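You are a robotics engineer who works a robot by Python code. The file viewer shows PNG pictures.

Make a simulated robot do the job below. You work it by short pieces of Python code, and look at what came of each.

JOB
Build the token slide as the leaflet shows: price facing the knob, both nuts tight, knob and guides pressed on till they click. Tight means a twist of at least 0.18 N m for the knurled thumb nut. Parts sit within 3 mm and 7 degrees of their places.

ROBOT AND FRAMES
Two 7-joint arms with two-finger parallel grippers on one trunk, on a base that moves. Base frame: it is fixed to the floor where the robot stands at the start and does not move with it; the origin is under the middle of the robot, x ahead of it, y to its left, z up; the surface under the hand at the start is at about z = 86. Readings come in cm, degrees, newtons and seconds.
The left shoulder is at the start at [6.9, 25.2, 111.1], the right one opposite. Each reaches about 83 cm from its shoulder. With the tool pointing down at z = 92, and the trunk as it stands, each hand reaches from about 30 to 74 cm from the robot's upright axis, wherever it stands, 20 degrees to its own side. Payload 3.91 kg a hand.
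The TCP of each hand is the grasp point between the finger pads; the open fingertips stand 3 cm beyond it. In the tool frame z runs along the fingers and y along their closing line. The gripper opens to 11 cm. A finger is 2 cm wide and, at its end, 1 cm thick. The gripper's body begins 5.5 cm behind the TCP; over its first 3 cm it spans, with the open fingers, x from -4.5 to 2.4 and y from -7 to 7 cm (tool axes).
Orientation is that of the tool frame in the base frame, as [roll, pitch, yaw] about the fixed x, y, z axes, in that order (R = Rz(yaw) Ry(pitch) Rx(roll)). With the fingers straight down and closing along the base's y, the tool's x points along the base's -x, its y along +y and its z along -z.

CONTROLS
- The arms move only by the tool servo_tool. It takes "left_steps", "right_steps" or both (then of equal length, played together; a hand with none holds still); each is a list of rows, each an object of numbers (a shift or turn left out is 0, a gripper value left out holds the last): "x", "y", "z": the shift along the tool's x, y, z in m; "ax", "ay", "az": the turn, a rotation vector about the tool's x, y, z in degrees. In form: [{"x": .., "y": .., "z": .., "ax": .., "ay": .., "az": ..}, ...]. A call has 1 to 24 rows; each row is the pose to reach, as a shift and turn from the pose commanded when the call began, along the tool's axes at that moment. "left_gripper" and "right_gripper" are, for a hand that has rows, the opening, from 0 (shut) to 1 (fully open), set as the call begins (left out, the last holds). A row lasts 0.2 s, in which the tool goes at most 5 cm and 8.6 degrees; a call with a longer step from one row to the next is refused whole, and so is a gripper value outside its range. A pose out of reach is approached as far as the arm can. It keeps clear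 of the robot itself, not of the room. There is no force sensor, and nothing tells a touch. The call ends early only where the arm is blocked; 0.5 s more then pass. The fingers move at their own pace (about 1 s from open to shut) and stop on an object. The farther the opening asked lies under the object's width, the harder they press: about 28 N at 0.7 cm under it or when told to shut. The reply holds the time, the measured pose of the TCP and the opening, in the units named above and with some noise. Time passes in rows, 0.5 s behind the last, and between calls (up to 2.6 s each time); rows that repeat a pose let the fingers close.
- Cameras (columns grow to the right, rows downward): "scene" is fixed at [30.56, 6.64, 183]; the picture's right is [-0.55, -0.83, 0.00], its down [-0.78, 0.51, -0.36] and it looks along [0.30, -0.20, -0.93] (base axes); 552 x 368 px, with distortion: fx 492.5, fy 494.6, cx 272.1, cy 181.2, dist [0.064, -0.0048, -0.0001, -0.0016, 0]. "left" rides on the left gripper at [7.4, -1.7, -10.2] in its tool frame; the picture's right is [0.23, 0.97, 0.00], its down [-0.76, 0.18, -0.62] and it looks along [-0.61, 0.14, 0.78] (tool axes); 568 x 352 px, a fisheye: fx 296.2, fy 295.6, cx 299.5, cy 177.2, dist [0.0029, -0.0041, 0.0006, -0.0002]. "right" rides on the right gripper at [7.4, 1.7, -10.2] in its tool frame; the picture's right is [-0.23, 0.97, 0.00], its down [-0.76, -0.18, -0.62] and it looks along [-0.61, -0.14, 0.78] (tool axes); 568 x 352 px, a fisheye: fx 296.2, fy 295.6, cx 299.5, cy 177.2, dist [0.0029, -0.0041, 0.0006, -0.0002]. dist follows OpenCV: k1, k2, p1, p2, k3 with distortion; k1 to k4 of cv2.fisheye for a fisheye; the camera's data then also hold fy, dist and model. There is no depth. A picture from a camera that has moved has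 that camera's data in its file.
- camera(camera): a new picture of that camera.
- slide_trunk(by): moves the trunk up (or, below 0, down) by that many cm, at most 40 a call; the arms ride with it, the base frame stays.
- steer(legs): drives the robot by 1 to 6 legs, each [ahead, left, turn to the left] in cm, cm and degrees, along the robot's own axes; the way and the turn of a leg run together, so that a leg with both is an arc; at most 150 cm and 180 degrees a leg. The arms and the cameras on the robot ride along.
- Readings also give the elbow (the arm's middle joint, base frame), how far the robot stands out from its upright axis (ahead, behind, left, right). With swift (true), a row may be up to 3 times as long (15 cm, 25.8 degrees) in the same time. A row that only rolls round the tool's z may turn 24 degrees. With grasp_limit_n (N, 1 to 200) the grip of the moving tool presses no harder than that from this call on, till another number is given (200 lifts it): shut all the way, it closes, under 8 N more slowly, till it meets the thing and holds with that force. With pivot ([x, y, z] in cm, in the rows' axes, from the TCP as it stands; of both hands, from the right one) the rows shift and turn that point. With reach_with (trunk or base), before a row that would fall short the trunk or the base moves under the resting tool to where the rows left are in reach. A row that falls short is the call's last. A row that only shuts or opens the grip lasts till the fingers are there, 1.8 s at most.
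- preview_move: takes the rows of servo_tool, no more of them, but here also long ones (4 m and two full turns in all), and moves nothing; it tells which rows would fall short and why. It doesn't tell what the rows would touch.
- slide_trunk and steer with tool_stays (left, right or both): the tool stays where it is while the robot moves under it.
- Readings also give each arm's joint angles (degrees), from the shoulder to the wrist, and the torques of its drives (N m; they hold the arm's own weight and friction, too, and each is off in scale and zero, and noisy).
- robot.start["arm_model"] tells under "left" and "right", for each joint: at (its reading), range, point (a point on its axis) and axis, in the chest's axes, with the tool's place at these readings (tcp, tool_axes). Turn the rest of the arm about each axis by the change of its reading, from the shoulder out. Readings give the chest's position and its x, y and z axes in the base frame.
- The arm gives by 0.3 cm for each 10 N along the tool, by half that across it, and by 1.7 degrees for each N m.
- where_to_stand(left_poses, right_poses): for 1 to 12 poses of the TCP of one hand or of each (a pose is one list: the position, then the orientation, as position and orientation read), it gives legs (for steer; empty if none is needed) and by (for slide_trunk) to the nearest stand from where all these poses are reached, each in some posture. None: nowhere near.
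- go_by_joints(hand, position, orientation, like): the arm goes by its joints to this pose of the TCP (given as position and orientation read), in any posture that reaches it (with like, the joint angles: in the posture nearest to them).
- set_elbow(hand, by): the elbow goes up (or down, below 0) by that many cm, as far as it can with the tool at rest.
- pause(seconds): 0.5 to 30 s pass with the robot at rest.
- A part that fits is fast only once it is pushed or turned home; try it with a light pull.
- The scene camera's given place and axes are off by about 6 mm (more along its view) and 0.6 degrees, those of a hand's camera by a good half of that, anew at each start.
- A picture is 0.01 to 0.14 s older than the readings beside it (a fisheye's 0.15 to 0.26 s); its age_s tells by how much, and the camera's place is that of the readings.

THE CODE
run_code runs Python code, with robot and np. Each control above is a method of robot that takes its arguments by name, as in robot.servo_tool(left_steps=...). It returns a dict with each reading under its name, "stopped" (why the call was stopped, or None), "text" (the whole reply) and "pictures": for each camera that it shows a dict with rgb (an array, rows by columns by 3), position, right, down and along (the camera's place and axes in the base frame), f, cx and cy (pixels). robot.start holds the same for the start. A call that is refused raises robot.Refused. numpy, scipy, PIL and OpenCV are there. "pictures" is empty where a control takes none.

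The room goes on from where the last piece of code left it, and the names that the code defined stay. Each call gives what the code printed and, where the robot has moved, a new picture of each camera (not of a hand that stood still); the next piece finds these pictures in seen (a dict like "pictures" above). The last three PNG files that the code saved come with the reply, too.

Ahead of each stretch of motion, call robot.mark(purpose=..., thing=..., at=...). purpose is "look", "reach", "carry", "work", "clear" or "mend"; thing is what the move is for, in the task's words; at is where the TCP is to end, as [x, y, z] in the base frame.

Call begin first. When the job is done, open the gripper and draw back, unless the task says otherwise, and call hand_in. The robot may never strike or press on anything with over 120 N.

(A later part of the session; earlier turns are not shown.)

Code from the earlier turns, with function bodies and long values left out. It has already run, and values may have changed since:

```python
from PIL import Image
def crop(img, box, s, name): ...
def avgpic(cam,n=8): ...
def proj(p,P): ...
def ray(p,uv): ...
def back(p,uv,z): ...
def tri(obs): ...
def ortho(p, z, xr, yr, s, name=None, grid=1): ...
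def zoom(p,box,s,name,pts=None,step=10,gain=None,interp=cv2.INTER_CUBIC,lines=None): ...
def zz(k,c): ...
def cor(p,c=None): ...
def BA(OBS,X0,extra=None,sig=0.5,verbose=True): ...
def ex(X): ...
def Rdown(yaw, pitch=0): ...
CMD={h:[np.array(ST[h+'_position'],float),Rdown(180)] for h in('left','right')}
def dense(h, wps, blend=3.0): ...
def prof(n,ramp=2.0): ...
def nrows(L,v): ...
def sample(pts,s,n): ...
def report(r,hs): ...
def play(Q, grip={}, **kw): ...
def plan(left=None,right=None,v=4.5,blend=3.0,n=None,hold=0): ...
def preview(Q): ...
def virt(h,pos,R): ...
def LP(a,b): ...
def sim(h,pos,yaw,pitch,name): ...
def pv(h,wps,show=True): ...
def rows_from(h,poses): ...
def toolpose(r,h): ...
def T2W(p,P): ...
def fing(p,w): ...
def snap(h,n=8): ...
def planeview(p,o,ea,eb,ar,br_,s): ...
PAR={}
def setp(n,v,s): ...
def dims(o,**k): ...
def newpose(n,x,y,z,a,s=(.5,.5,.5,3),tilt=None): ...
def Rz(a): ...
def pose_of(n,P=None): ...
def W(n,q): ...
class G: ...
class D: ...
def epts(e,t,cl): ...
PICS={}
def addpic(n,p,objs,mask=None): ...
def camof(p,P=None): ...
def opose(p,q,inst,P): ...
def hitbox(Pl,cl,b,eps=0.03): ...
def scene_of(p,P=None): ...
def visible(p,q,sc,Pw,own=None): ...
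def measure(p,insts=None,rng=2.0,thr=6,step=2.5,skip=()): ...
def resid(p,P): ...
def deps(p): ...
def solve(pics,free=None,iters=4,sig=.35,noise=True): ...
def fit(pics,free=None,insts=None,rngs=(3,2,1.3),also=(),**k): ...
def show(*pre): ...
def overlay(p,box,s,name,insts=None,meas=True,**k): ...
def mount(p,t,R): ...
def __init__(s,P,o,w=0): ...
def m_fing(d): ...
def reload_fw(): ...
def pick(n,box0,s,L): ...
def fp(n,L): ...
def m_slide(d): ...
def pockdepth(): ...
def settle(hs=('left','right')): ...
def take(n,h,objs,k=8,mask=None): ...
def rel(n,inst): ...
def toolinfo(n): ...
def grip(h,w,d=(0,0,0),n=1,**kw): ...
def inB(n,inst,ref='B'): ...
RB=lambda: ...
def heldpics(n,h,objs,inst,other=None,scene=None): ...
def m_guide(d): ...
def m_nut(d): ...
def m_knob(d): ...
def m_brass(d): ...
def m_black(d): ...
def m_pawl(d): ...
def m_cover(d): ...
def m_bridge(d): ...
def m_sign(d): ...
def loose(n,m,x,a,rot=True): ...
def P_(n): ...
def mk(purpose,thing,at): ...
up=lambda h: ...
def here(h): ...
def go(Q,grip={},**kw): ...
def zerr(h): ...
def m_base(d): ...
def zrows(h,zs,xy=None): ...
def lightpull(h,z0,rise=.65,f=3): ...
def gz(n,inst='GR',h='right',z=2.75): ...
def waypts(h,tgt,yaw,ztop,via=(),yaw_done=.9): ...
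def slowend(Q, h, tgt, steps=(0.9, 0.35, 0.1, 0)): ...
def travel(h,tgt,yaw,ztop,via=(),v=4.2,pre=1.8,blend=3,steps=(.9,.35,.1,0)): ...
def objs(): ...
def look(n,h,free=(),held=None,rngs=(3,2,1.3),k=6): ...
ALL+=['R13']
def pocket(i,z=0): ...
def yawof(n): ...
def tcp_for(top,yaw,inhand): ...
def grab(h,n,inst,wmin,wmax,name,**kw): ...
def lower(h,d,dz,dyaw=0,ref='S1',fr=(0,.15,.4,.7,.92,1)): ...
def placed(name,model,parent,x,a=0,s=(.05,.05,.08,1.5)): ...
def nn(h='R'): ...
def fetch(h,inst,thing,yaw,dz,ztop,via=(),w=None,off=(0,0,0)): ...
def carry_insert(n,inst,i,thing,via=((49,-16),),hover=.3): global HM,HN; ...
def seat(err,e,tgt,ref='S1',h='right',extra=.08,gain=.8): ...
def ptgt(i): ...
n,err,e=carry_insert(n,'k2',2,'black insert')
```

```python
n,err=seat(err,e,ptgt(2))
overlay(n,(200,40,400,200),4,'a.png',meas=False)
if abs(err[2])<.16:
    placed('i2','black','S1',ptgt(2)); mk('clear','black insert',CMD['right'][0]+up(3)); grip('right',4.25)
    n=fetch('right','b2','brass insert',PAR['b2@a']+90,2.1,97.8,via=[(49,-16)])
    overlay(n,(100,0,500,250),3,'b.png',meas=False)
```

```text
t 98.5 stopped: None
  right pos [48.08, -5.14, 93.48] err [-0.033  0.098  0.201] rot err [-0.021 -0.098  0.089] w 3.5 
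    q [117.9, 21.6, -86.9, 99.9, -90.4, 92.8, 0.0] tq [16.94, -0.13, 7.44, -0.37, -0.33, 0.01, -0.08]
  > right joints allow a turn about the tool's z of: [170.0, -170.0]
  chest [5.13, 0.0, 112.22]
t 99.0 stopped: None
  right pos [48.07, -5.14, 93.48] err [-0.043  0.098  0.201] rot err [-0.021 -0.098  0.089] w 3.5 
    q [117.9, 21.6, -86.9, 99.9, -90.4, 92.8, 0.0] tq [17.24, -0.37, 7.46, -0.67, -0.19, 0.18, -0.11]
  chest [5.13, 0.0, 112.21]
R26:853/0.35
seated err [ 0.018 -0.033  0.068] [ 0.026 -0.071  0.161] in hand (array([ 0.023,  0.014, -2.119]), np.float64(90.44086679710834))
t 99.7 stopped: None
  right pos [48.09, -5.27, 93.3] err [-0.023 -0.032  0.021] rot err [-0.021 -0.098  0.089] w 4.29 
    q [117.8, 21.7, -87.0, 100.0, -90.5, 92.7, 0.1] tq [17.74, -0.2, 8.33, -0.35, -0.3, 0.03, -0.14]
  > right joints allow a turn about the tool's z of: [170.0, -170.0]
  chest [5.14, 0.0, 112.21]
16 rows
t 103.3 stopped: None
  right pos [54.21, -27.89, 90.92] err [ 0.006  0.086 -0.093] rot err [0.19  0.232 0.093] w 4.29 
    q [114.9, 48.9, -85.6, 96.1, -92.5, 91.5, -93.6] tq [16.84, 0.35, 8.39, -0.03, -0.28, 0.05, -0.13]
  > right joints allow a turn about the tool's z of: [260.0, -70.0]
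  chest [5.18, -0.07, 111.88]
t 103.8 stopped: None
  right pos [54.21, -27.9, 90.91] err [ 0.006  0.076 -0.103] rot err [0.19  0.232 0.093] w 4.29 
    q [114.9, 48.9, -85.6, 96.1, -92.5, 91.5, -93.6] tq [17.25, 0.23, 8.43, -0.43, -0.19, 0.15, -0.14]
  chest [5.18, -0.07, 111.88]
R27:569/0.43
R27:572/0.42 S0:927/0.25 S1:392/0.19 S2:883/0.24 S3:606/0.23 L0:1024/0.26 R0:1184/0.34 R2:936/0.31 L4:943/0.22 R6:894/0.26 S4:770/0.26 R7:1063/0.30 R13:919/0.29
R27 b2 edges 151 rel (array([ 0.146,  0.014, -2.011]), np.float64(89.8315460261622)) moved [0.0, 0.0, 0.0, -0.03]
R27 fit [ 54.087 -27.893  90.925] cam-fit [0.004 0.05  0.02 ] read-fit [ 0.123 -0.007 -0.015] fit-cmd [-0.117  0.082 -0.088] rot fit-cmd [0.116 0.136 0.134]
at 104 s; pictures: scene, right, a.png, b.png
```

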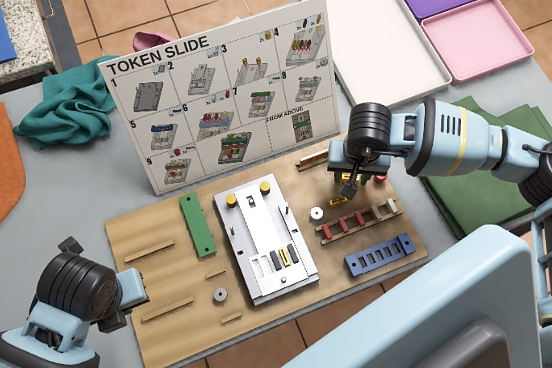

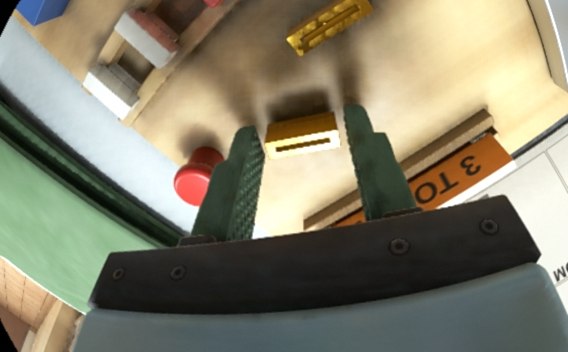

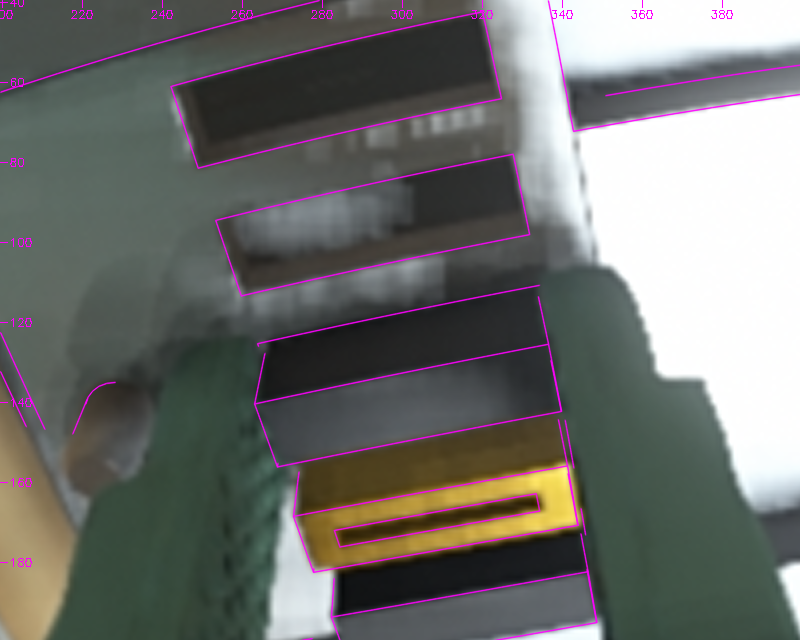

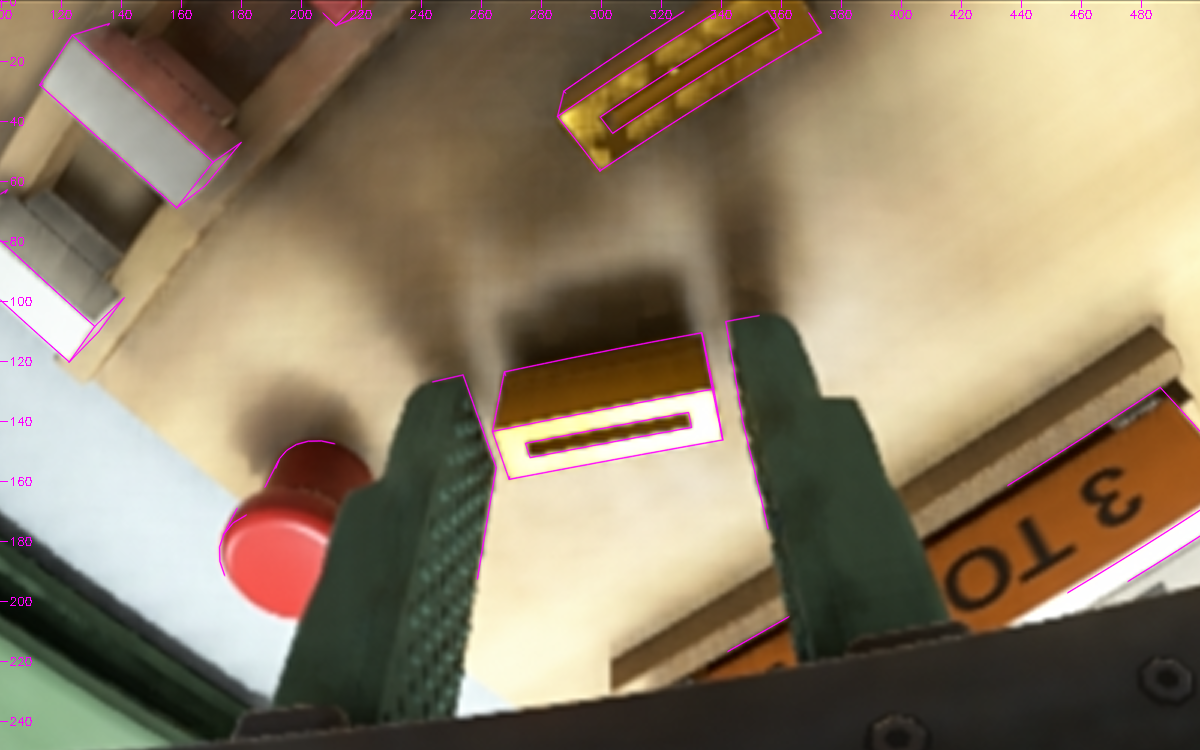

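```python
n,err,e=carry_insert(n,'b2',1,'brass insert')
a=overlay(n,(200,40,400,200),4,None)
assert np.abs(err[:2]).max()<.25 and abs(e[2])<2
n,err=seat(err,e,ptgt(1))
Image.fromarray(np.hstack([a,overlay(n,(200,40,400,200),4,None,meas=False)])).save('a.png')
if abs(err[2])<.16:
    placed('i1','brass','S1',ptgt(1)); mk('clear','brass insert',CMD['right'][0]+up(3)); grip('right',4.25)
    n=fetch('right','b1','brass insert',PAR['b1@a']+90,2.1,97.8,via=[(49,-14)],off=(.05,-.1,0))
    overlay(n,(100,0,500,250),3,'b.png',meas=False)
```

```text
t 104.8 stopped: None
  right pos [54.21, -27.9, 90.91] err [ 0.006  0.076 -0.103] rot err [0.19  0.232 0.093] w 3.54 
    q [114.9, 48.9, -85.6, 96.1, -92.5, 91.5, -93.6] tq [17.37, -0.19, 8.34, -0.3, -0.21, 0.16, -0.14]
  > right joints allow a turn about the tool's z of: [260.0, -70.0]
  chest [5.19, -0.07, 111.88]
15 rows
t 108.0 stopped: None
  right pos [48.48, -3.35, 94.37] err [ 0.044 -0.061  0.033] rot err [-0.157  0.235  0.229] w 3.54 
    q [119.4, 18.1, -87.3, 96.5, -89.0, 93.0, -0.3] tq [18.27, -1.14, 8.35, -0.62, -0.29, 0.03, -0.1]
  > right joints allow a turn about the tool's z of: [170.0, -170.0]
  chest [5.15, -0.1, 112.24]
t 108.5 stopped: None
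  right pos [48.48, -3.34, 94.34] err [ 0.044 -0.051  0.003] rot err [-0.157  0.235  0.229] w 3.54 
    q [119.4, 18.1, -87.3, 96.6, -89.0, 92.9, -0.3] tq [18.48, -0.36, 8.53, -0.69, -0.22, 0.11, -0.14]
  chest [5.15, -0.1, 112.24]
R28:908/0.33
b2H@ x=0.16(2) y=0.04(1) z=-2.01(3) a=89.75(44) p=-0.40(39) q=-0.09(44)
S1@ x=-0.02(1) y=0.00(1) z=1.21(2) a=0.12(5)
err [ 0.032 -0.014  0.992] [-0.602  0.002 -0.019]
R28 fit [48.441 -3.299 94.226] cam-fit [ 0.053 -0.06  -0.078] read-fit [ 0.039 -0.041  0.114] fit-cmd [ 0.005 -0.009 -0.111] rot fit-cmd [-0.177  0.13   0.131]
t 109.8 stopped: None
  right pos [48.38, -3.2, 93.41] err [-0.033  0.073  0.145] rot err [-0.177  0.137  0.23 ] w 3.54 
    q [118.6, 18.1, -87.9, 96.8, -90.0, 92.2, -0.1] tq [16.12, -2.37, 7.16, -0.28, 0.11, -0.19, -0.17]
  > right joints allow a turn about the tool's z of: [170.0, -170.0]
  chest [5.17, -0.11, 112.25]
t 110.3 stopped: None
  right pos [48.38, -3.2, 93.41] err [-0.033  0.073  0.145] rot err [-0.216 -0.059  0.13 ] w 3.54 
    q [118.6, 18.1, -87.9, 96.8, -90.0, 92.2, -0.1] tq [16.93, -2.05, 7.43, 0.08, 0.27, -0.07, -0.11]
  chest [5.15, -0.11, 112.24]
R29:826/0.35
seated err [-0.034  0.034  0.061] [-0.275 -0.163  0.111] in hand (array([ 0.164,  0.028, -2.034]), np.float64(89.92702428200204))
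t 110.9 stopped: None
  right pos [48.24, -3.16, 93.2] err [-0.173  0.113 -0.065] rot err [-0.216 -0.059  0.13 ] w 4.26 
    q [118.5, 18.0, -88.0, 96.9, -90.1, 92.1, 0.1] tq [17.97, -0.54, 8.47, -0.82, -0.22, 0.1, -0.15]
  > right joints allow a turn about the tool's z of: [170.0, -170.0]
  chest [5.15, -0.1, 112.24]
18 rows
t 114.9 stopped: None
  right pos [51.63, -22.8, 90.88] err [ 0.101  0.107 -0.126] rot err [ 0.029  0.096 -0.022] w 4.26 
    q [112.9, 45.5, -84.7, 102.4, -93.7, 91.9, -106.8] tq [16.94, -0.05, 8.2, -0.02, -0.26, 0.08, -0.08]
  > right joints allow a turn about the tool's z of: [280.0, -60.0]
  chest [5.02, -0.0, 112.43]
t 115.4 stopped: None
  right pos [51.62, -22.8, 90.89] err [ 0.091  0.107 -0.116] rot err [ 0.029  0.096 -0.022] w 4.26 
    q [112.9, 45.5, -84.7, 102.4, -93.6, 91.9, -106.8] tq [17.42, 0.03, 8.34, -0.23, -0.2, 0.15, -0.12]
  chest [5.01, -0.01, 112.43]
R30:790/0.47
R30:807/0.46 S0:927/0.25 S1:392/0.20 S2:883/0.24 S3:606/0.23 L0:1024/0.26 R0:1184/0.34 R2:936/0.31 L1:993/0.29 L4:943/0.22 L5:859/0.23 L6:801/0.27 R6:894/0.26 S4:770/0.26 R7:1063/0.31 R13:919/0.29
R30 b1 edges 151 rel (array([-0.019,  0.028, -2.005]), np.float64(89.95125370487499)) moved [0.0, 0.01, 0.01, -0.04]
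R30 fit [ 51.526 -22.826  90.919] cam-fit [ 0.003 -0.057 -0.054] read-fit [ 0.094  0.026 -0.029] fit-cmd [-0.002  0.08  -0.087] rot fit-cmd [0.123 0.085 0.012]
at 115 s; pictures: scene, right, a.png, b.png
```

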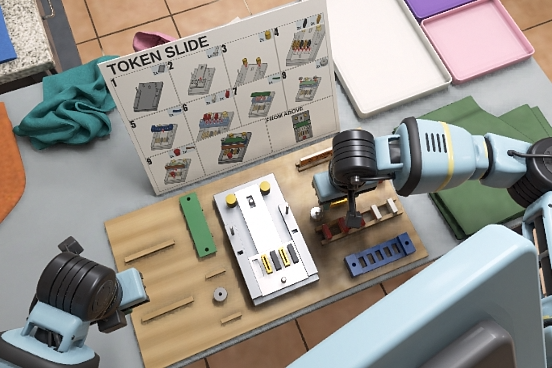

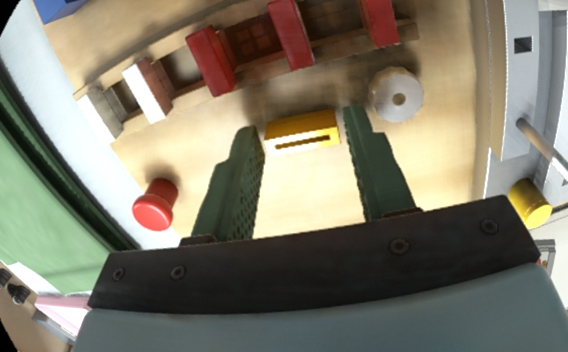

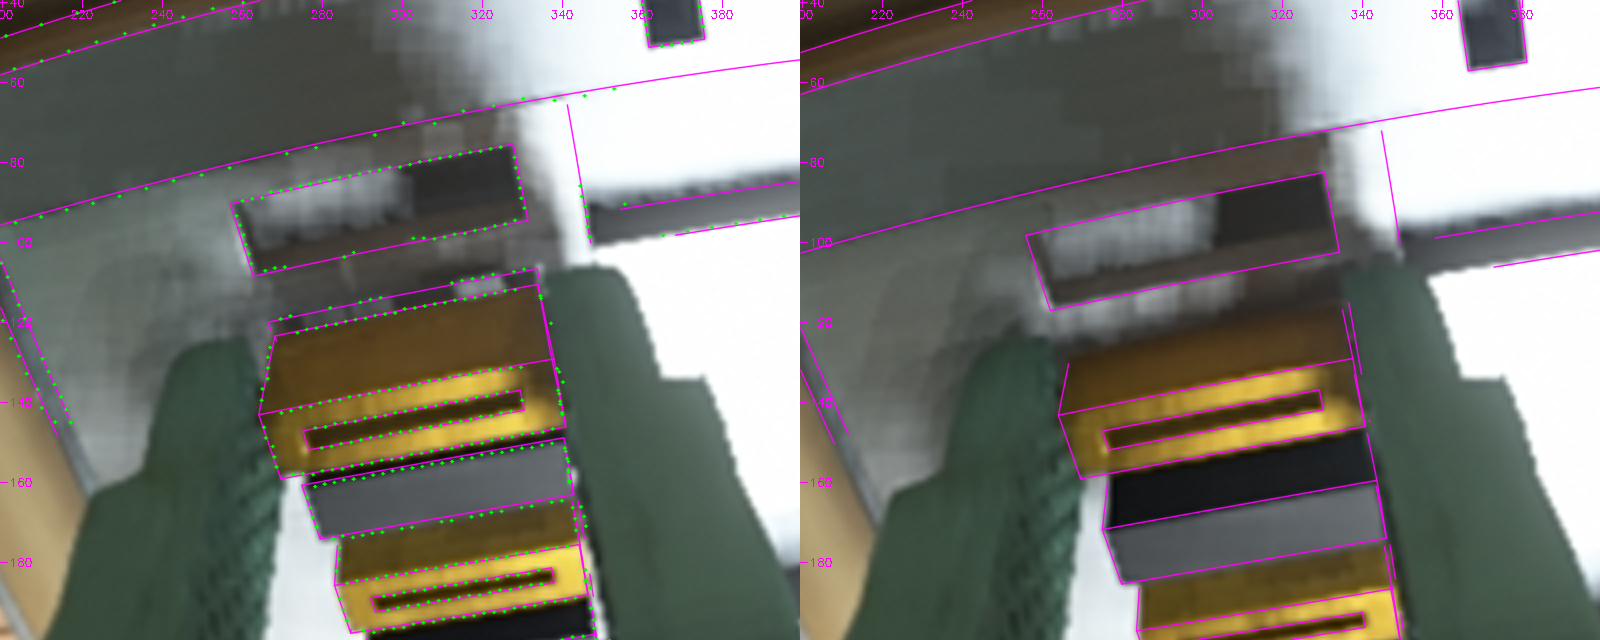

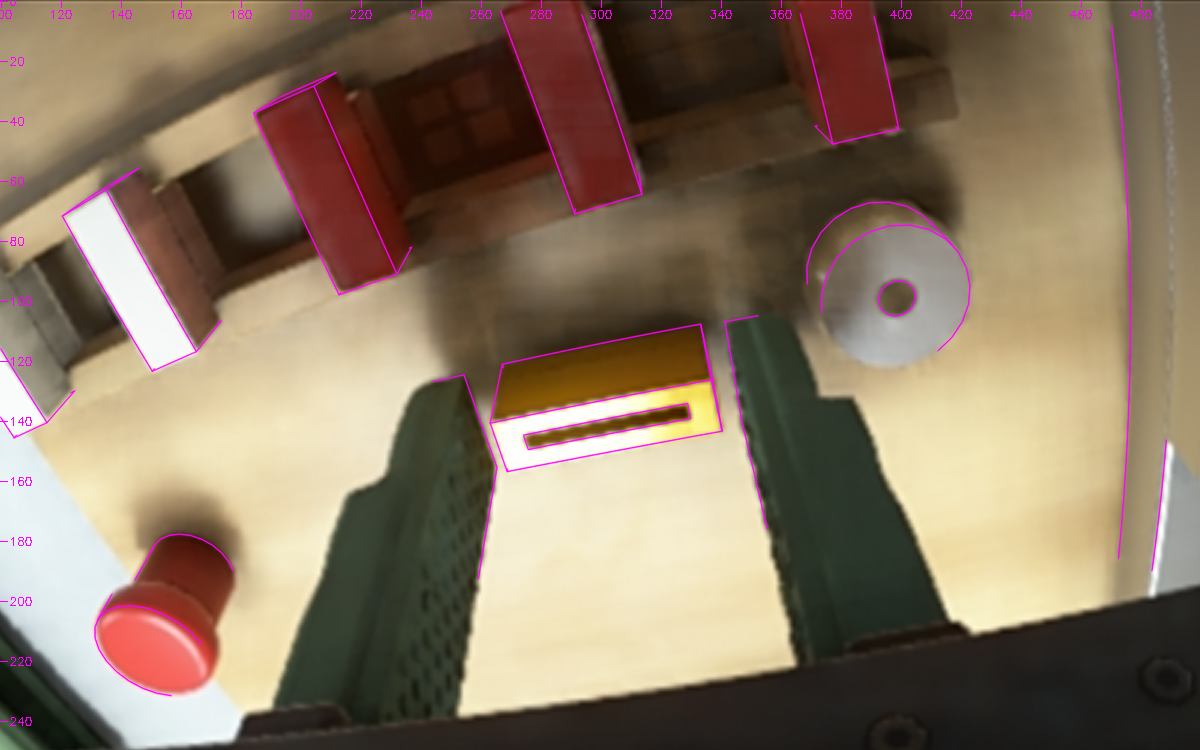

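```python
n,err,e=carry_insert(n,'b1',0,'brass insert',via=[(49,-14)])
a=overlay(n,(200,40,400,220),4,None)
assert np.abs(err[:2]).max()<.25 and abs(e[2])<2
n,err=seat(err,e,ptgt(0)); nlast=n
Image.fromarray(np.hstack([a,overlay(n,(200,40,400,220),4,None,meas=False)])).save('a.png')
if abs(err[2])<.16:
    placed('i0','brass','S1',ptgt(0)); mk('clear','brass insert',CMD['right'][0]+up(3)); grip('right',4.3)
    n=fetch('right','bri','bridge',PAR['bri@a']+90,.92,97,w=5.0)
    overlay(n,(100,0,500,250),3,'b.png',meas=False)
```

```text
t 116.0 stopped: None
  right pos [51.62, -22.8, 90.9] err [ 0.091  0.107 -0.106] rot err [ 0.029  0.096 -0.022] w 3.59 
    q [112.9, 45.5, -84.7, 102.4, -93.6, 91.9, -106.8] tq [17.11, -0.06, 8.27, -0.17, -0.23, 0.17, -0.13]
  > right joints allow a turn about the tool's z of: [280.0, -60.0]
  chest [5.01, -0.01, 112.43]
18 rows
t 119.9 stopped: None
  right pos [48.68, -1.63, 94.28] err [-0.088  0.07  -0.045] rot err [-0.118 -0.078 -0.016] w 3.59 
    q [120.1, 15.5, -86.9, 94.3, -88.9, 93.3, 0.2] tq [18.58, -0.98, 8.45, -0.96, -0.31, 0.08, -0.16]
  > right joints allow a turn about the tool's z of: [170.0, -170.0]
  chest [5.25, 0.04, 111.86]
t 120.4 stopped: None
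  right pos [48.68, -1.63, 94.29] err [-0.088  0.07  -0.035] rot err [-0.118 -0.078 -0.016] w 3.59 
    q [120.1, 15.4, -86.9, 94.2, -88.9, 93.4, 0.1] tq [19.06, -1.02, 8.63, -0.77, -0.2, 0.12, -0.15]
  chest [5.26, 0.04, 111.86]
R31:825/0.31
b1H@ x=-0.02(2) y=0.03(1) z=-2.00(3) a=89.90(42) p=-0.77(38) q=-0.22(41)
S1@ x=-0.02(1) y=0.01(2) z=1.20(2) a=0.18(6)
err [-0.022 -0.005  1.01 ] [-0.842 -0.313 -0.067]
R31 fit [48.709 -1.701 94.227] cam-fit [-0.077  0.119 -0.025] read-fit [-0.029  0.071  0.063] fit-cmd [-0.059 -0.001 -0.098] rot fit-cmd [-0.087 -0.076  0.046]
t 121.7 stopped: None
  right pos [48.76, -1.66, 93.48] err [-0.026  0.04   0.245] rot err [-0.02  -0.098 -0.016] w 3.59 
    q [119.3, 15.5, -87.4, 94.2, -89.8, 92.6, 0.0] tq [17.3, -0.22, 7.47, -0.79, -0.39, 0.07, -0.18]
  > right joints allow a turn about the tool's z of: [170.0, -170.0]
  chest [5.24, 0.04, 111.86]
t 122.2 stopped: None
  right pos [48.76, -1.66, 93.47] err [-0.026  0.04   0.235] rot err [-0.02  -0.098 -0.016] w 3.59 
    q [119.3, 15.5, -87.4, 94.2, -89.8, 92.6, 0.0] tq [17.75, -0.42, 7.48, -0.73, -0.28, 0.16, -0.13]
  chest [5.24, 0.04, 111.86]
R32:746/0.32
seated err [0.041 0.001 0.068] [-0.118 -0.229 -0.032] in hand (array([-0.018,  0.032, -2.014]), np.float64(89.95613058731223))
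t 122.8 stopped: None
  right pos [48.72, -1.71, 93.15] err [-0.066 -0.01  -0.085] rot err [-0.118 -0.078 -0.016] w 4.33 
    q [119.1, 15.5, -87.6, 94.3, -90.0, 92.4, 0.1] tq [18.77, -0.35, 8.55, -0.55, -0.2, 0.12, -0.14]
  > right joints allow a turn about the tool's z of: [170.0, -170.0]
  chest [5.25, 0.04, 111.85]
13 rows
t 125.7 stopped: None
  right pos [38.14, -23.14, 90.07] err [-0.043 -0.092 -0.048] rot err [-0.118 -0.078  0.123] w 5.08 
    q [113.2, 57.9, -87.3, 132.5, -93.9, 90.5, -4.1] tq [12.72, -0.32, 6.99, -0.35, -0.25, 0.08, -0.1]
  > right joints allow a turn about the tool's z of: [170.0, -160.0]
  chest [5.08, 0.02, 111.86]
t 126.2 stopped: None
  right pos [38.14, -23.13, 90.09] err [-0.043 -0.082 -0.028] rot err [-0.118 -0.078  0.123] w 5.08 
    q [113.2, 57.9, -87.3, 132.5, -93.9, 90.5, -4.1] tq [13.28, -0.11, 7.09, -0.04, -0.22, 0.13, -0.14]
  chest [5.08, 0.02, 111.86]
R33:640/0.34
R33:647/0.33 S0:927/0.25 S1:392/0.19 S2:883/0.24 S3:606/0.23 L0:1024/0.26 R0:1184/0.34 R2:936/0.31 L4:943/0.22 L5:859/0.23 L6:801/0.27 R6:894/0.26 R13:919/0.29
R33 bri edges 428 rel (array([ 0.07 ,  0.07 , -0.871]), np.float64(89.74689730625197)) moved [-0.0, 0.0, -0.0, -0.02]
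R33 fit [ 38.125 -22.964  90.07 ] cam-fit [0.064 0.029 0.005] read-fit [ 0.015 -0.166  0.02 ] fit-cmd [-0.058  0.084 -0.049] rot fit-cmd [-0.089 -0.085  0.234]
at 126 s; pictures: scene, right, a.png, b.png
```

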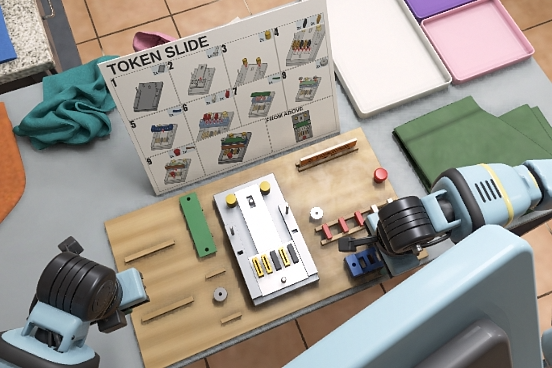

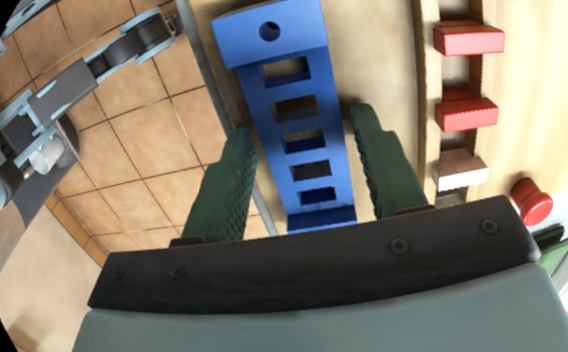

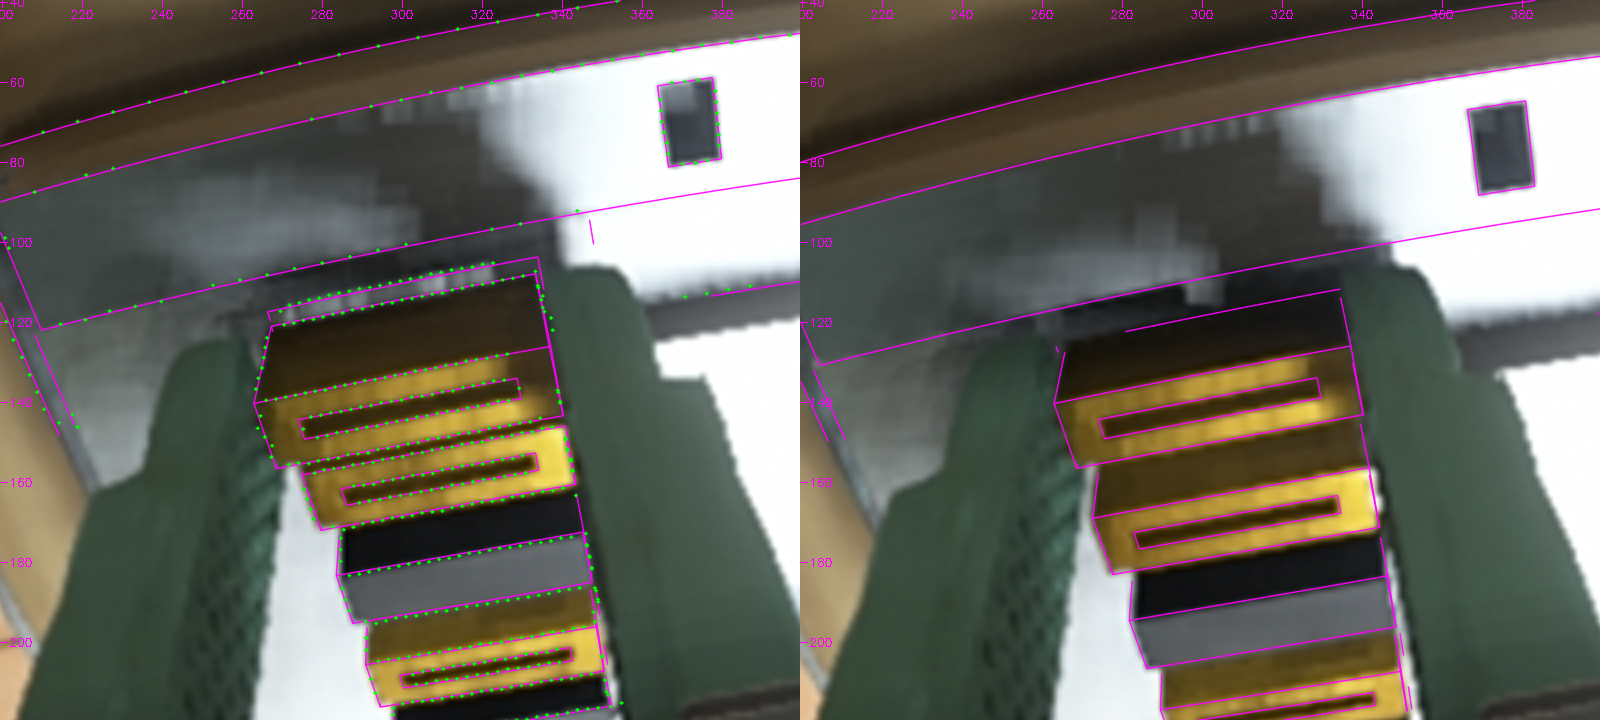

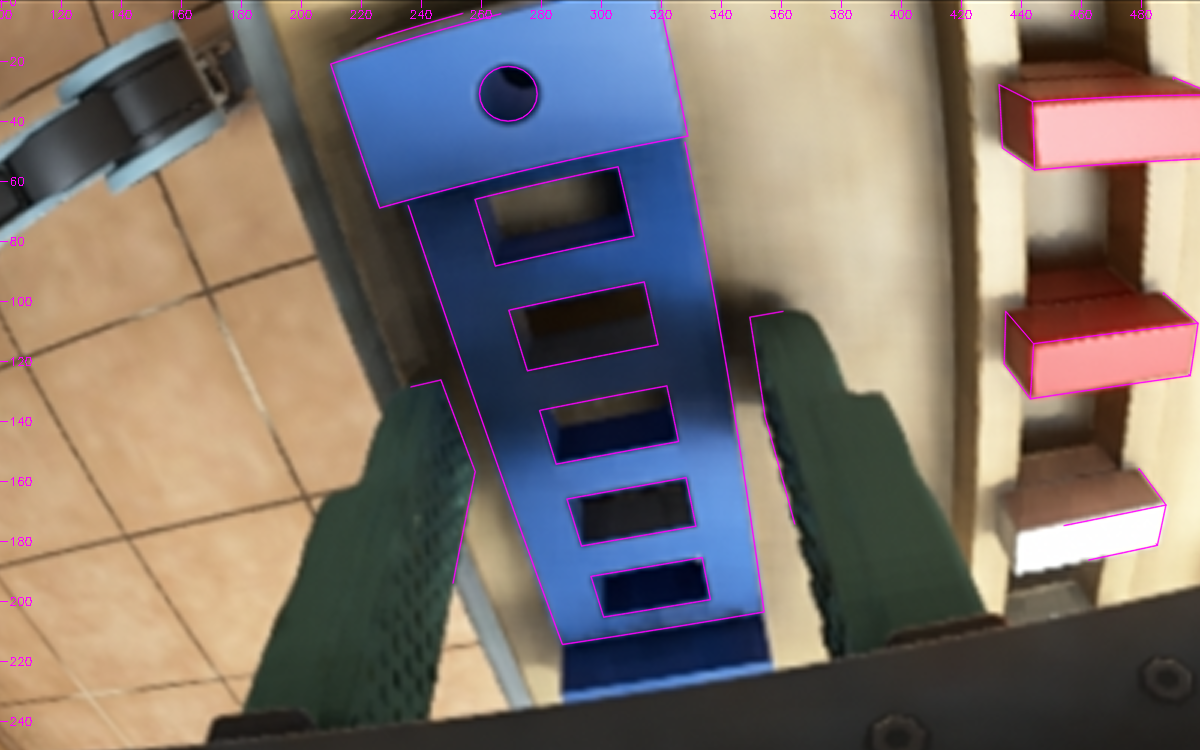

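```python
new=['R21','R22','R24','R25','R27','R28','R30','R33']; ALL+=new
print(solve(ALL)); show('right#','B@','S1@','base.','bridge.','fing.')
HN='briH'; ih,a,HM=grab('right','R33','bri',3.7,4.1,HN)
ya=yawof('B')+180-(a%180); t=tcp_for(W('B',(PAR['base.tu'],0,PAR['base.th']+.45+2.42)),ya,ih); print(ya,t)
Q=travel('right',t,ya,100.6,pre=1.5); print(len(Q['right']),'rows')
mk('carry','bridge',t-up(4.9)); go(Q); settle(['right']); n=nn()
look(n,'right',free=[HN],held=(HN,HM)); show(HN+'@'); print(inB(n,HN)); toolinfo(n)
overlay(n,(100,0,500,250),4,'a.png')
```

```text
S0:927/0.25 S1:392/0.19 S2:883/0.25 S3:606/0.23 L0:1024/0.26 R0:1184/0.33 R2:936/0.32 L1:993/0.29 L2:559/0.31 L4:943/0.23 L5:859/0.24 L6:801/0.28 R6:894/0.28 L7:395/0.34 L9:323/0.32 S4:770/0.25 L15:328/0.34 L17:348/0.28 R7:1063/0.29 R13:919/0.27 R21:752/0.30 R22:850/0.23 R24:755/0.44 R25:834/0.26 R27:572/0.32 R28:908/0.26 R30:807/0.35 R33:647/0.31
right# 0=-0.06(1) 1=-0.03(2) 2=0.25(2) 3=-0.17(3) 4=-0.07(3) 5=-0.29(3)
B@ x=60.83(2) y=-7.79(2) z=88.71(3) a=-11.53(4)
S1@ x=-0.03(1) y=-0.01(0) z=1.21(1) a=0.05(3)
base. un=-19.07(2) uf=4.60(1) hw=6.66(1) ri=4.71(0) rn=-17.96(2) rf=-2.81(1) rh=1.42(1) su=-8.98(2) sl=0.35(0) sv=5.69(1) sw=0.55(0) tu=-5.00(1) tv=5.69(1) th=5.84(1) tr=0.28(0) gu=1.48(1) gv=3.61(1) gh=2.23(2) gr=0.37(0) ch=1.61(2) cr=0.42(1) pt=1.58(1) gr2=0.27(1)
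bridge. li=4.69(1) l=6.68(1) u0=-1.98(1) u1=1.99(1) h=2.42(1) hv=5.69(1) hr=0.35(1) dz=1.27(1) su=-0.00(1) sl=1.02(0) pp=1.80(0) sw=0.53(0)
fing. dy=0.06(0) fx=0.97(1) fx2=0.97(2) tz=2.97(2)
t 127.2 stopped: None
  right pos [38.15, -23.13, 90.09] err [-0.033 -0.082 -0.028] rot err [-0.118 -0.078  0.123] w 3.98 
    q [113.2, 57.9, -87.3, 132.5, -93.9, 90.5, -4.2] tq [12.77, 0.02, 7.0, -0.11, -0.32, 0.1, -0.09]
  > right joints allow a turn about the tool's z of: [170.0, -160.0]
  chest [5.09, 0.02, 111.86]
78.67464375734217 [55.941 -6.725 98.273]
14 rows
t 130.5 stopped: None
  right pos [55.98, -6.77, 98.3] err [ 0.039 -0.045  0.027] rot err [-0.118 -0.078 -0.075] w 3.98 
    q [124.2, 17.8, -85.7, 80.5, -86.5, 96.5, -15.6] tq [19.88, -0.63, 8.22, -0.99, -0.27, 0.04, -0.14]
  > right joints allow a turn about the tool's z of: [190.0, -150.0]
  chest [5.15, 0.03, 111.6]
t 131.0 stopped: None
  right pos [55.97, -6.78, 98.27] err [ 0.029 -0.055 -0.003] rot err [-0.118 -0.078 -0.075] w 3.98 
    q [124.1, 17.8, -85.7, 80.5, -86.5, 96.5, -15.6] tq [20.39, 0.06, 8.53, -1.1, -0.22, 0.13, -0.12]
  chest [5.15, 0.03, 111.6]
R34:1070/0.34
briH@ x=0.07(1) y=0.02(1) z=-0.86(1) a=89.79(7) p=0.10(12) q=-0.14(30)
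(array([-4.989,  0.024,  8.63 ]), array([ 0.03 , -0.266,  0.01 ]))
R34 fit [55.93  -6.695 98.202] cam-fit [ 0.032  0.076 -0.046] read-fit [ 0.04  -0.085  0.068] fit-cmd [-0.011  0.03  -0.071] rot fit-cmd [-0.09  -0.105  0.02 ]
at 131 s; pictures: scene, right, a.png
```

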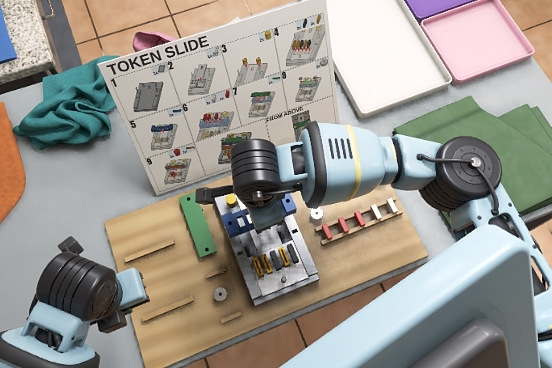

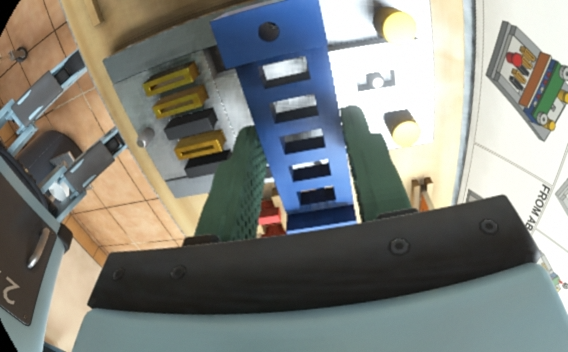

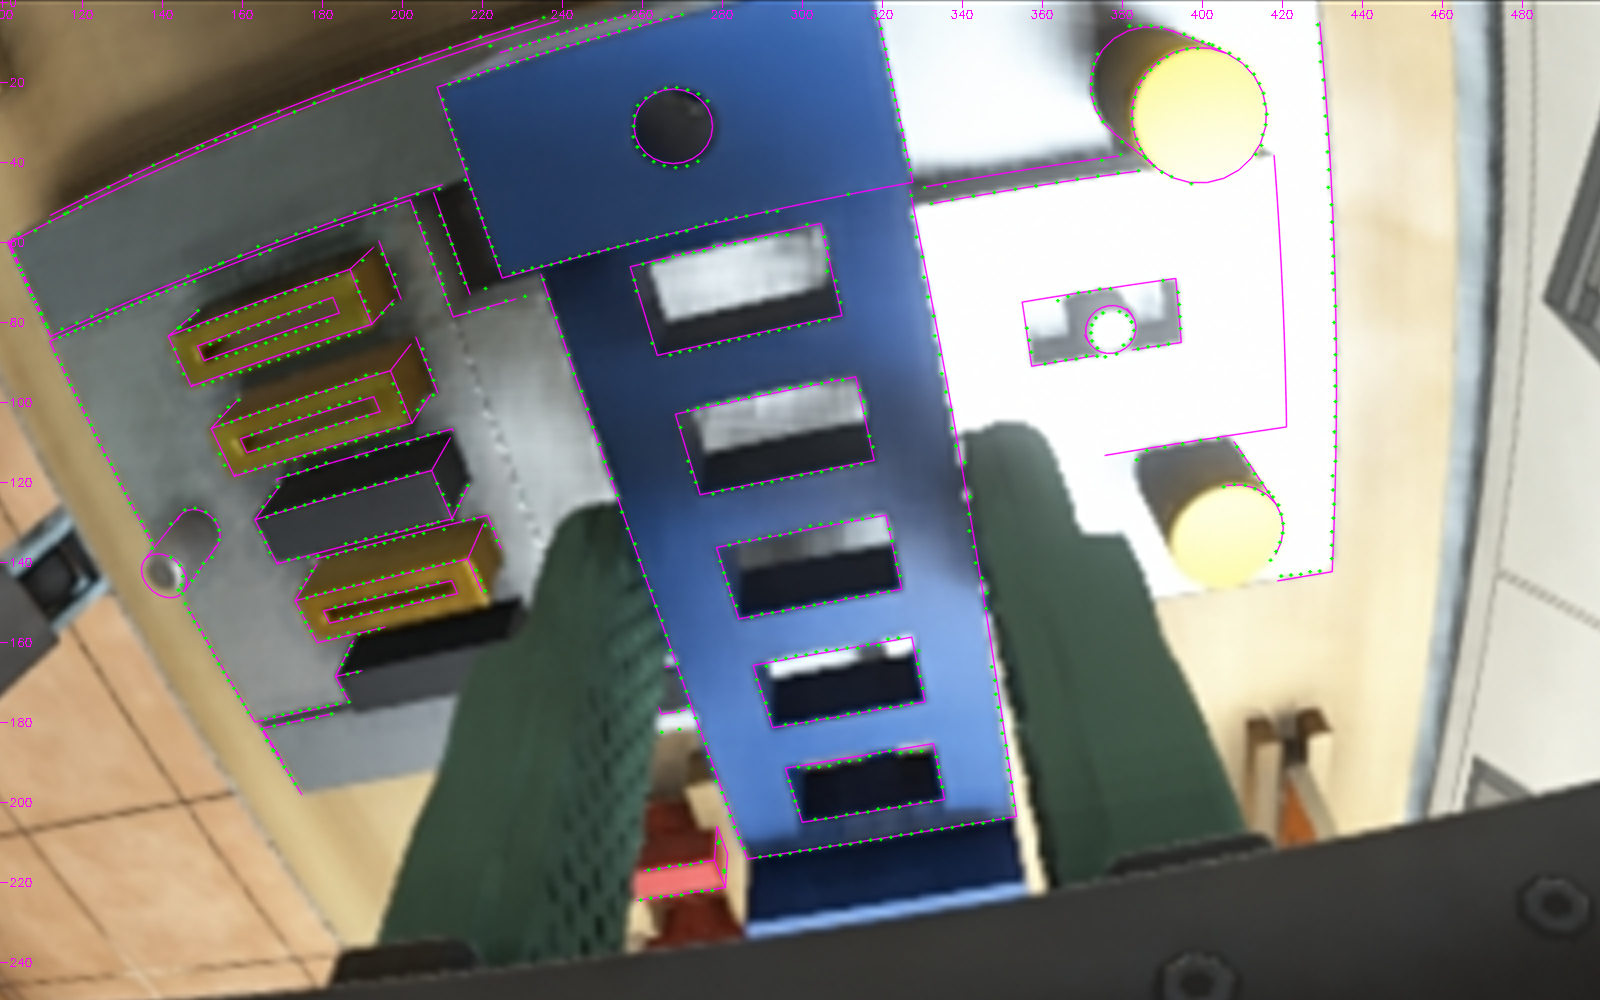

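```python
z0=CMD['right'][0][2]; e0=zerr('right')
go(zrows('right',z0-np.array([.15,.4,.7,1.0,1.3])))
if zerr('right')-e0<.35:
    go(zrows('right',z0-np.array([1.7,2.4,3.1,3.8,4.3,4.65,4.82])))
settle(['right']); n=nn()
look(n,'right',free=[HN],held=(HN,HM)); show(HN+'@'); print(inB(n,HN)); toolinfo(n)
overlay(n,(100,0,500,250),3,'a.png',meas=False)
```

```text
t 132.2 stopped: None
  right pos [55.89, -6.64, 96.84] err [-0.051  0.085 -0.133] rot err [-0.02  -0.098 -0.075] w 3.98 
    q [123.0, 18.0, -86.3, 80.9, -87.4, 95.3, -15.5] tq [20.58, -0.06, 8.57, -1.01, -0.3, 0.06, -0.15]
  > right joints allow a turn about the tool's z of: [190.0, -150.0]
  chest [5.15, 0.03, 111.6]
t 133.9 stopped: None
  right pos [56.07, -6.65, 93.44] err [ 0.129  0.075 -0.013] rot err [-0.118 -0.078 -0.075] w 3.98 
    q [120.0, 18.2, -87.8, 81.7, -89.8, 92.5, -15.2] tq [19.3, -0.75, 8.04, -1.0, -0.27, 0.06, -0.18]
  > right joints allow a turn about the tool's z of: [180.0, -150.0]
  chest [5.14, 0.03, 111.6]
t 134.4 stopped: None
  right pos [56.07, -6.65, 93.44] err [ 0.129  0.075 -0.013] rot err [-0.118 -0.078 -0.075] w 3.98 
    q [120.0, 18.2, -87.8, 81.7, -89.8, 92.6, -15.2] tq [19.73, -0.97, 7.87, -0.94, -0.12, 0.17, -0.16]
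  chest [5.14, 0.03, 111.6]
R35:1068/0.35
briH@ x=0.06(1) y=0.03(1) z=-0.84(1) a=89.75(7) p=0.25(12) q=-0.18(31)
(array([-5.007,  0.056,  3.93 ]), array([ 0.094, -0.326, -0.012]))
R35 fit [55.916 -6.664 93.483] cam-fit [ 0.038 -0.103 -0.149] read-fit [ 0.154  0.014 -0.043] fit-cmd [-0.025  0.061  0.03 ] rot fit-cmd [-0.178 -0.112  0.036]
at 134 s; pictures: scene, right, a.png
```

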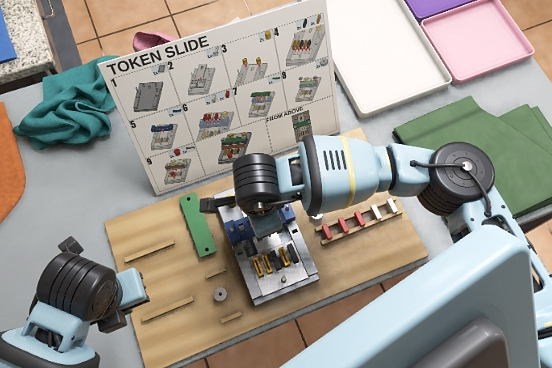

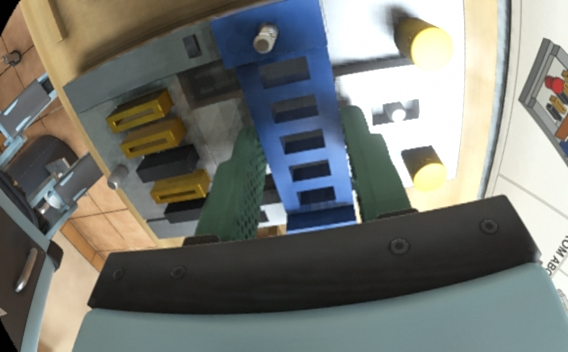

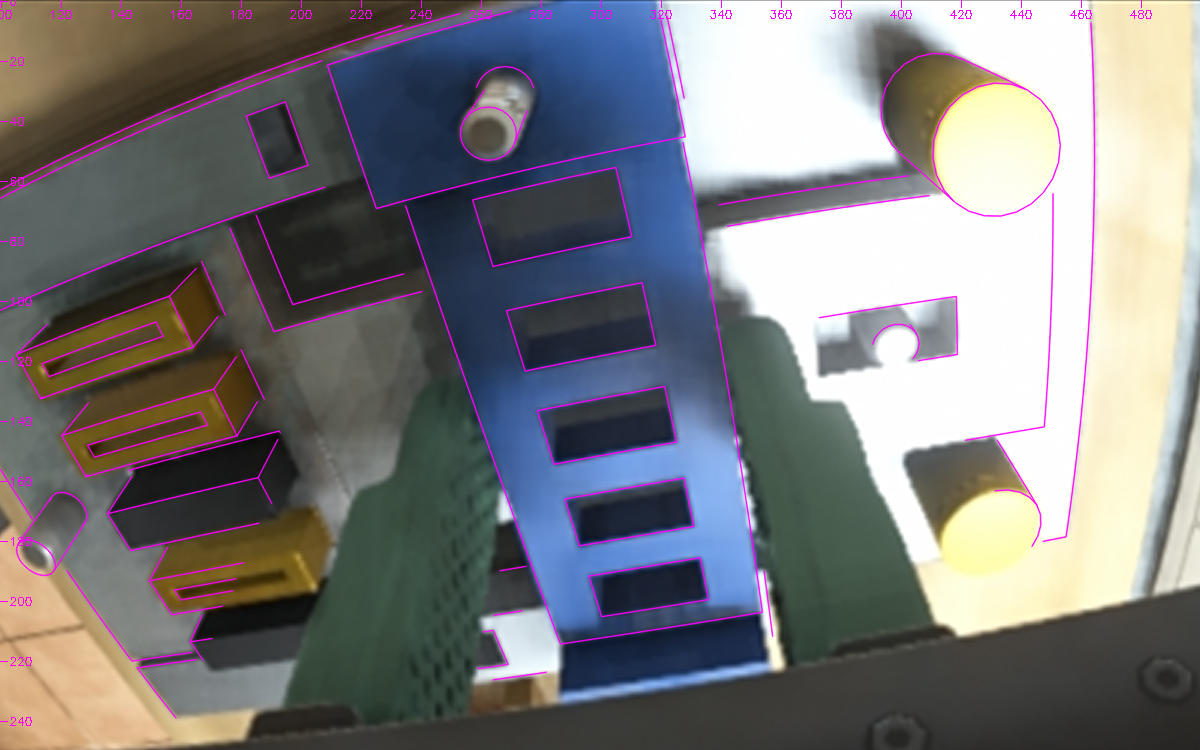

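```python
def m_pawl(d):
    g=G(); g.box('b',-d.l,d.l,-d.w,d.w,-d.h,0,bot='rl',vert=True); g.B.append((-d.sl,d.sl,-d.w,d.w,-d.sh,-d.h)); g.E.pop('b_bf',0); return g
placed('BR','bridge','B',(-5.0,0.03,3.85),s=(.07,.07,.05,.7))
mk('clear','bridge',CMD['right'][0]+up(3)); grip('right',4.8)
g=P_('w1'); 
def fetch(h,inst,thing,yaw,dz,ztop,via=(),w=None,off=(0,0,0),rise=None):
    g=P_(inst)+up(dz)+Rz(yaw-180)@np.array(off,float); Q=travel(h,g,yaw,ztop,via); print(len(Q[h]),'rows')
    mk('reach',thing,g); go(Q,grip={h:w}); settle([h]); n=nn(h)
    look(n,h,free=[]); 
    k=sum(len(v) for v in PICS[n]['M'].get(inst,{}).values())
    prev=[a for a in ALL if PICS[a]['M'].get(inst)]; old=dict((q,PAR[inst+'@'+q]) for q in 'xyza')
    measure(PICS[n],rng=1.5); solve([n]+prev,free=[inst+'@']); print(n,inst,'edges',k,'rel',rel(n,inst),'moved',[round(PAR[inst+'@'+q]-old[q],2) for q in 'xyza']); toolinfo(n); return n
n=fetch('right','w1','white pawl',78.5,2.27,99.3,off=(-.27,0,0))
overlay(n,(100,0,500,250),3,'a.png',meas=False)
```

```text
t 135.0 stopped: None
  right pos [56.07, -6.64, 93.43] err [ 0.129  0.085 -0.023] rot err [-0.118 -0.078 -0.075] w 4.8 
    q [120.0, 18.2, -87.8, 81.7, -89.8, 92.5, -15.2] tq [19.94, -0.39, 8.2, -0.63, -0.24, 0.14, -0.11]
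  > right joints allow a turn about the tool's z of: [180.0, -150.0]
  chest [5.14, 0.03, 111.6]
13 rows
t 138.0 stopped: None
  right pos [45.37, -27.36, 91.46] err [-0.056  0.046 -0.074] rot err [-0.118 -0.078  0.1  ] w 4.8 
    q [114.9, 58.4, -85.9, 117.2, -91.8, 91.5, -20.1] tq [14.22, 0.32, 7.82, -0.21, -0.25, 0.08, -0.14]
  > right joints allow a turn about the tool's z of: [190.0, -150.0]
  chest [5.2, -0.08, 112.04]
t 138.5 stopped: None
  right pos [45.36, -27.37, 91.47] err [-0.066  0.036 -0.064] rot err [-0.118 -0.078  0.1  ] w 4.8 
    q [114.9, 58.4, -85.9, 117.2, -91.8, 91.5, -20.1] tq [14.75, 0.32, 7.91, -0.42, -0.22, 0.12, -0.12]
  chest [5.2, -0.08, 112.04]
R36:308/0.44
R36 w1 edges 60 rel (array([ 0.332,  0.044, -2.154]), np.float64(90.09228547130722)) moved [0.0, 0.0, -0.0, 0.02]
R36 fit [ 45.391 -27.333  91.417] cam-fit [-0.005  0.035  0.024] read-fit [-0.031 -0.037  0.053] fit-cmd [-0.034  0.073 -0.118] rot fit-cmd [-0.073 -0.083  0.189]
at 139 s; pictures: scene, right, a.png
```

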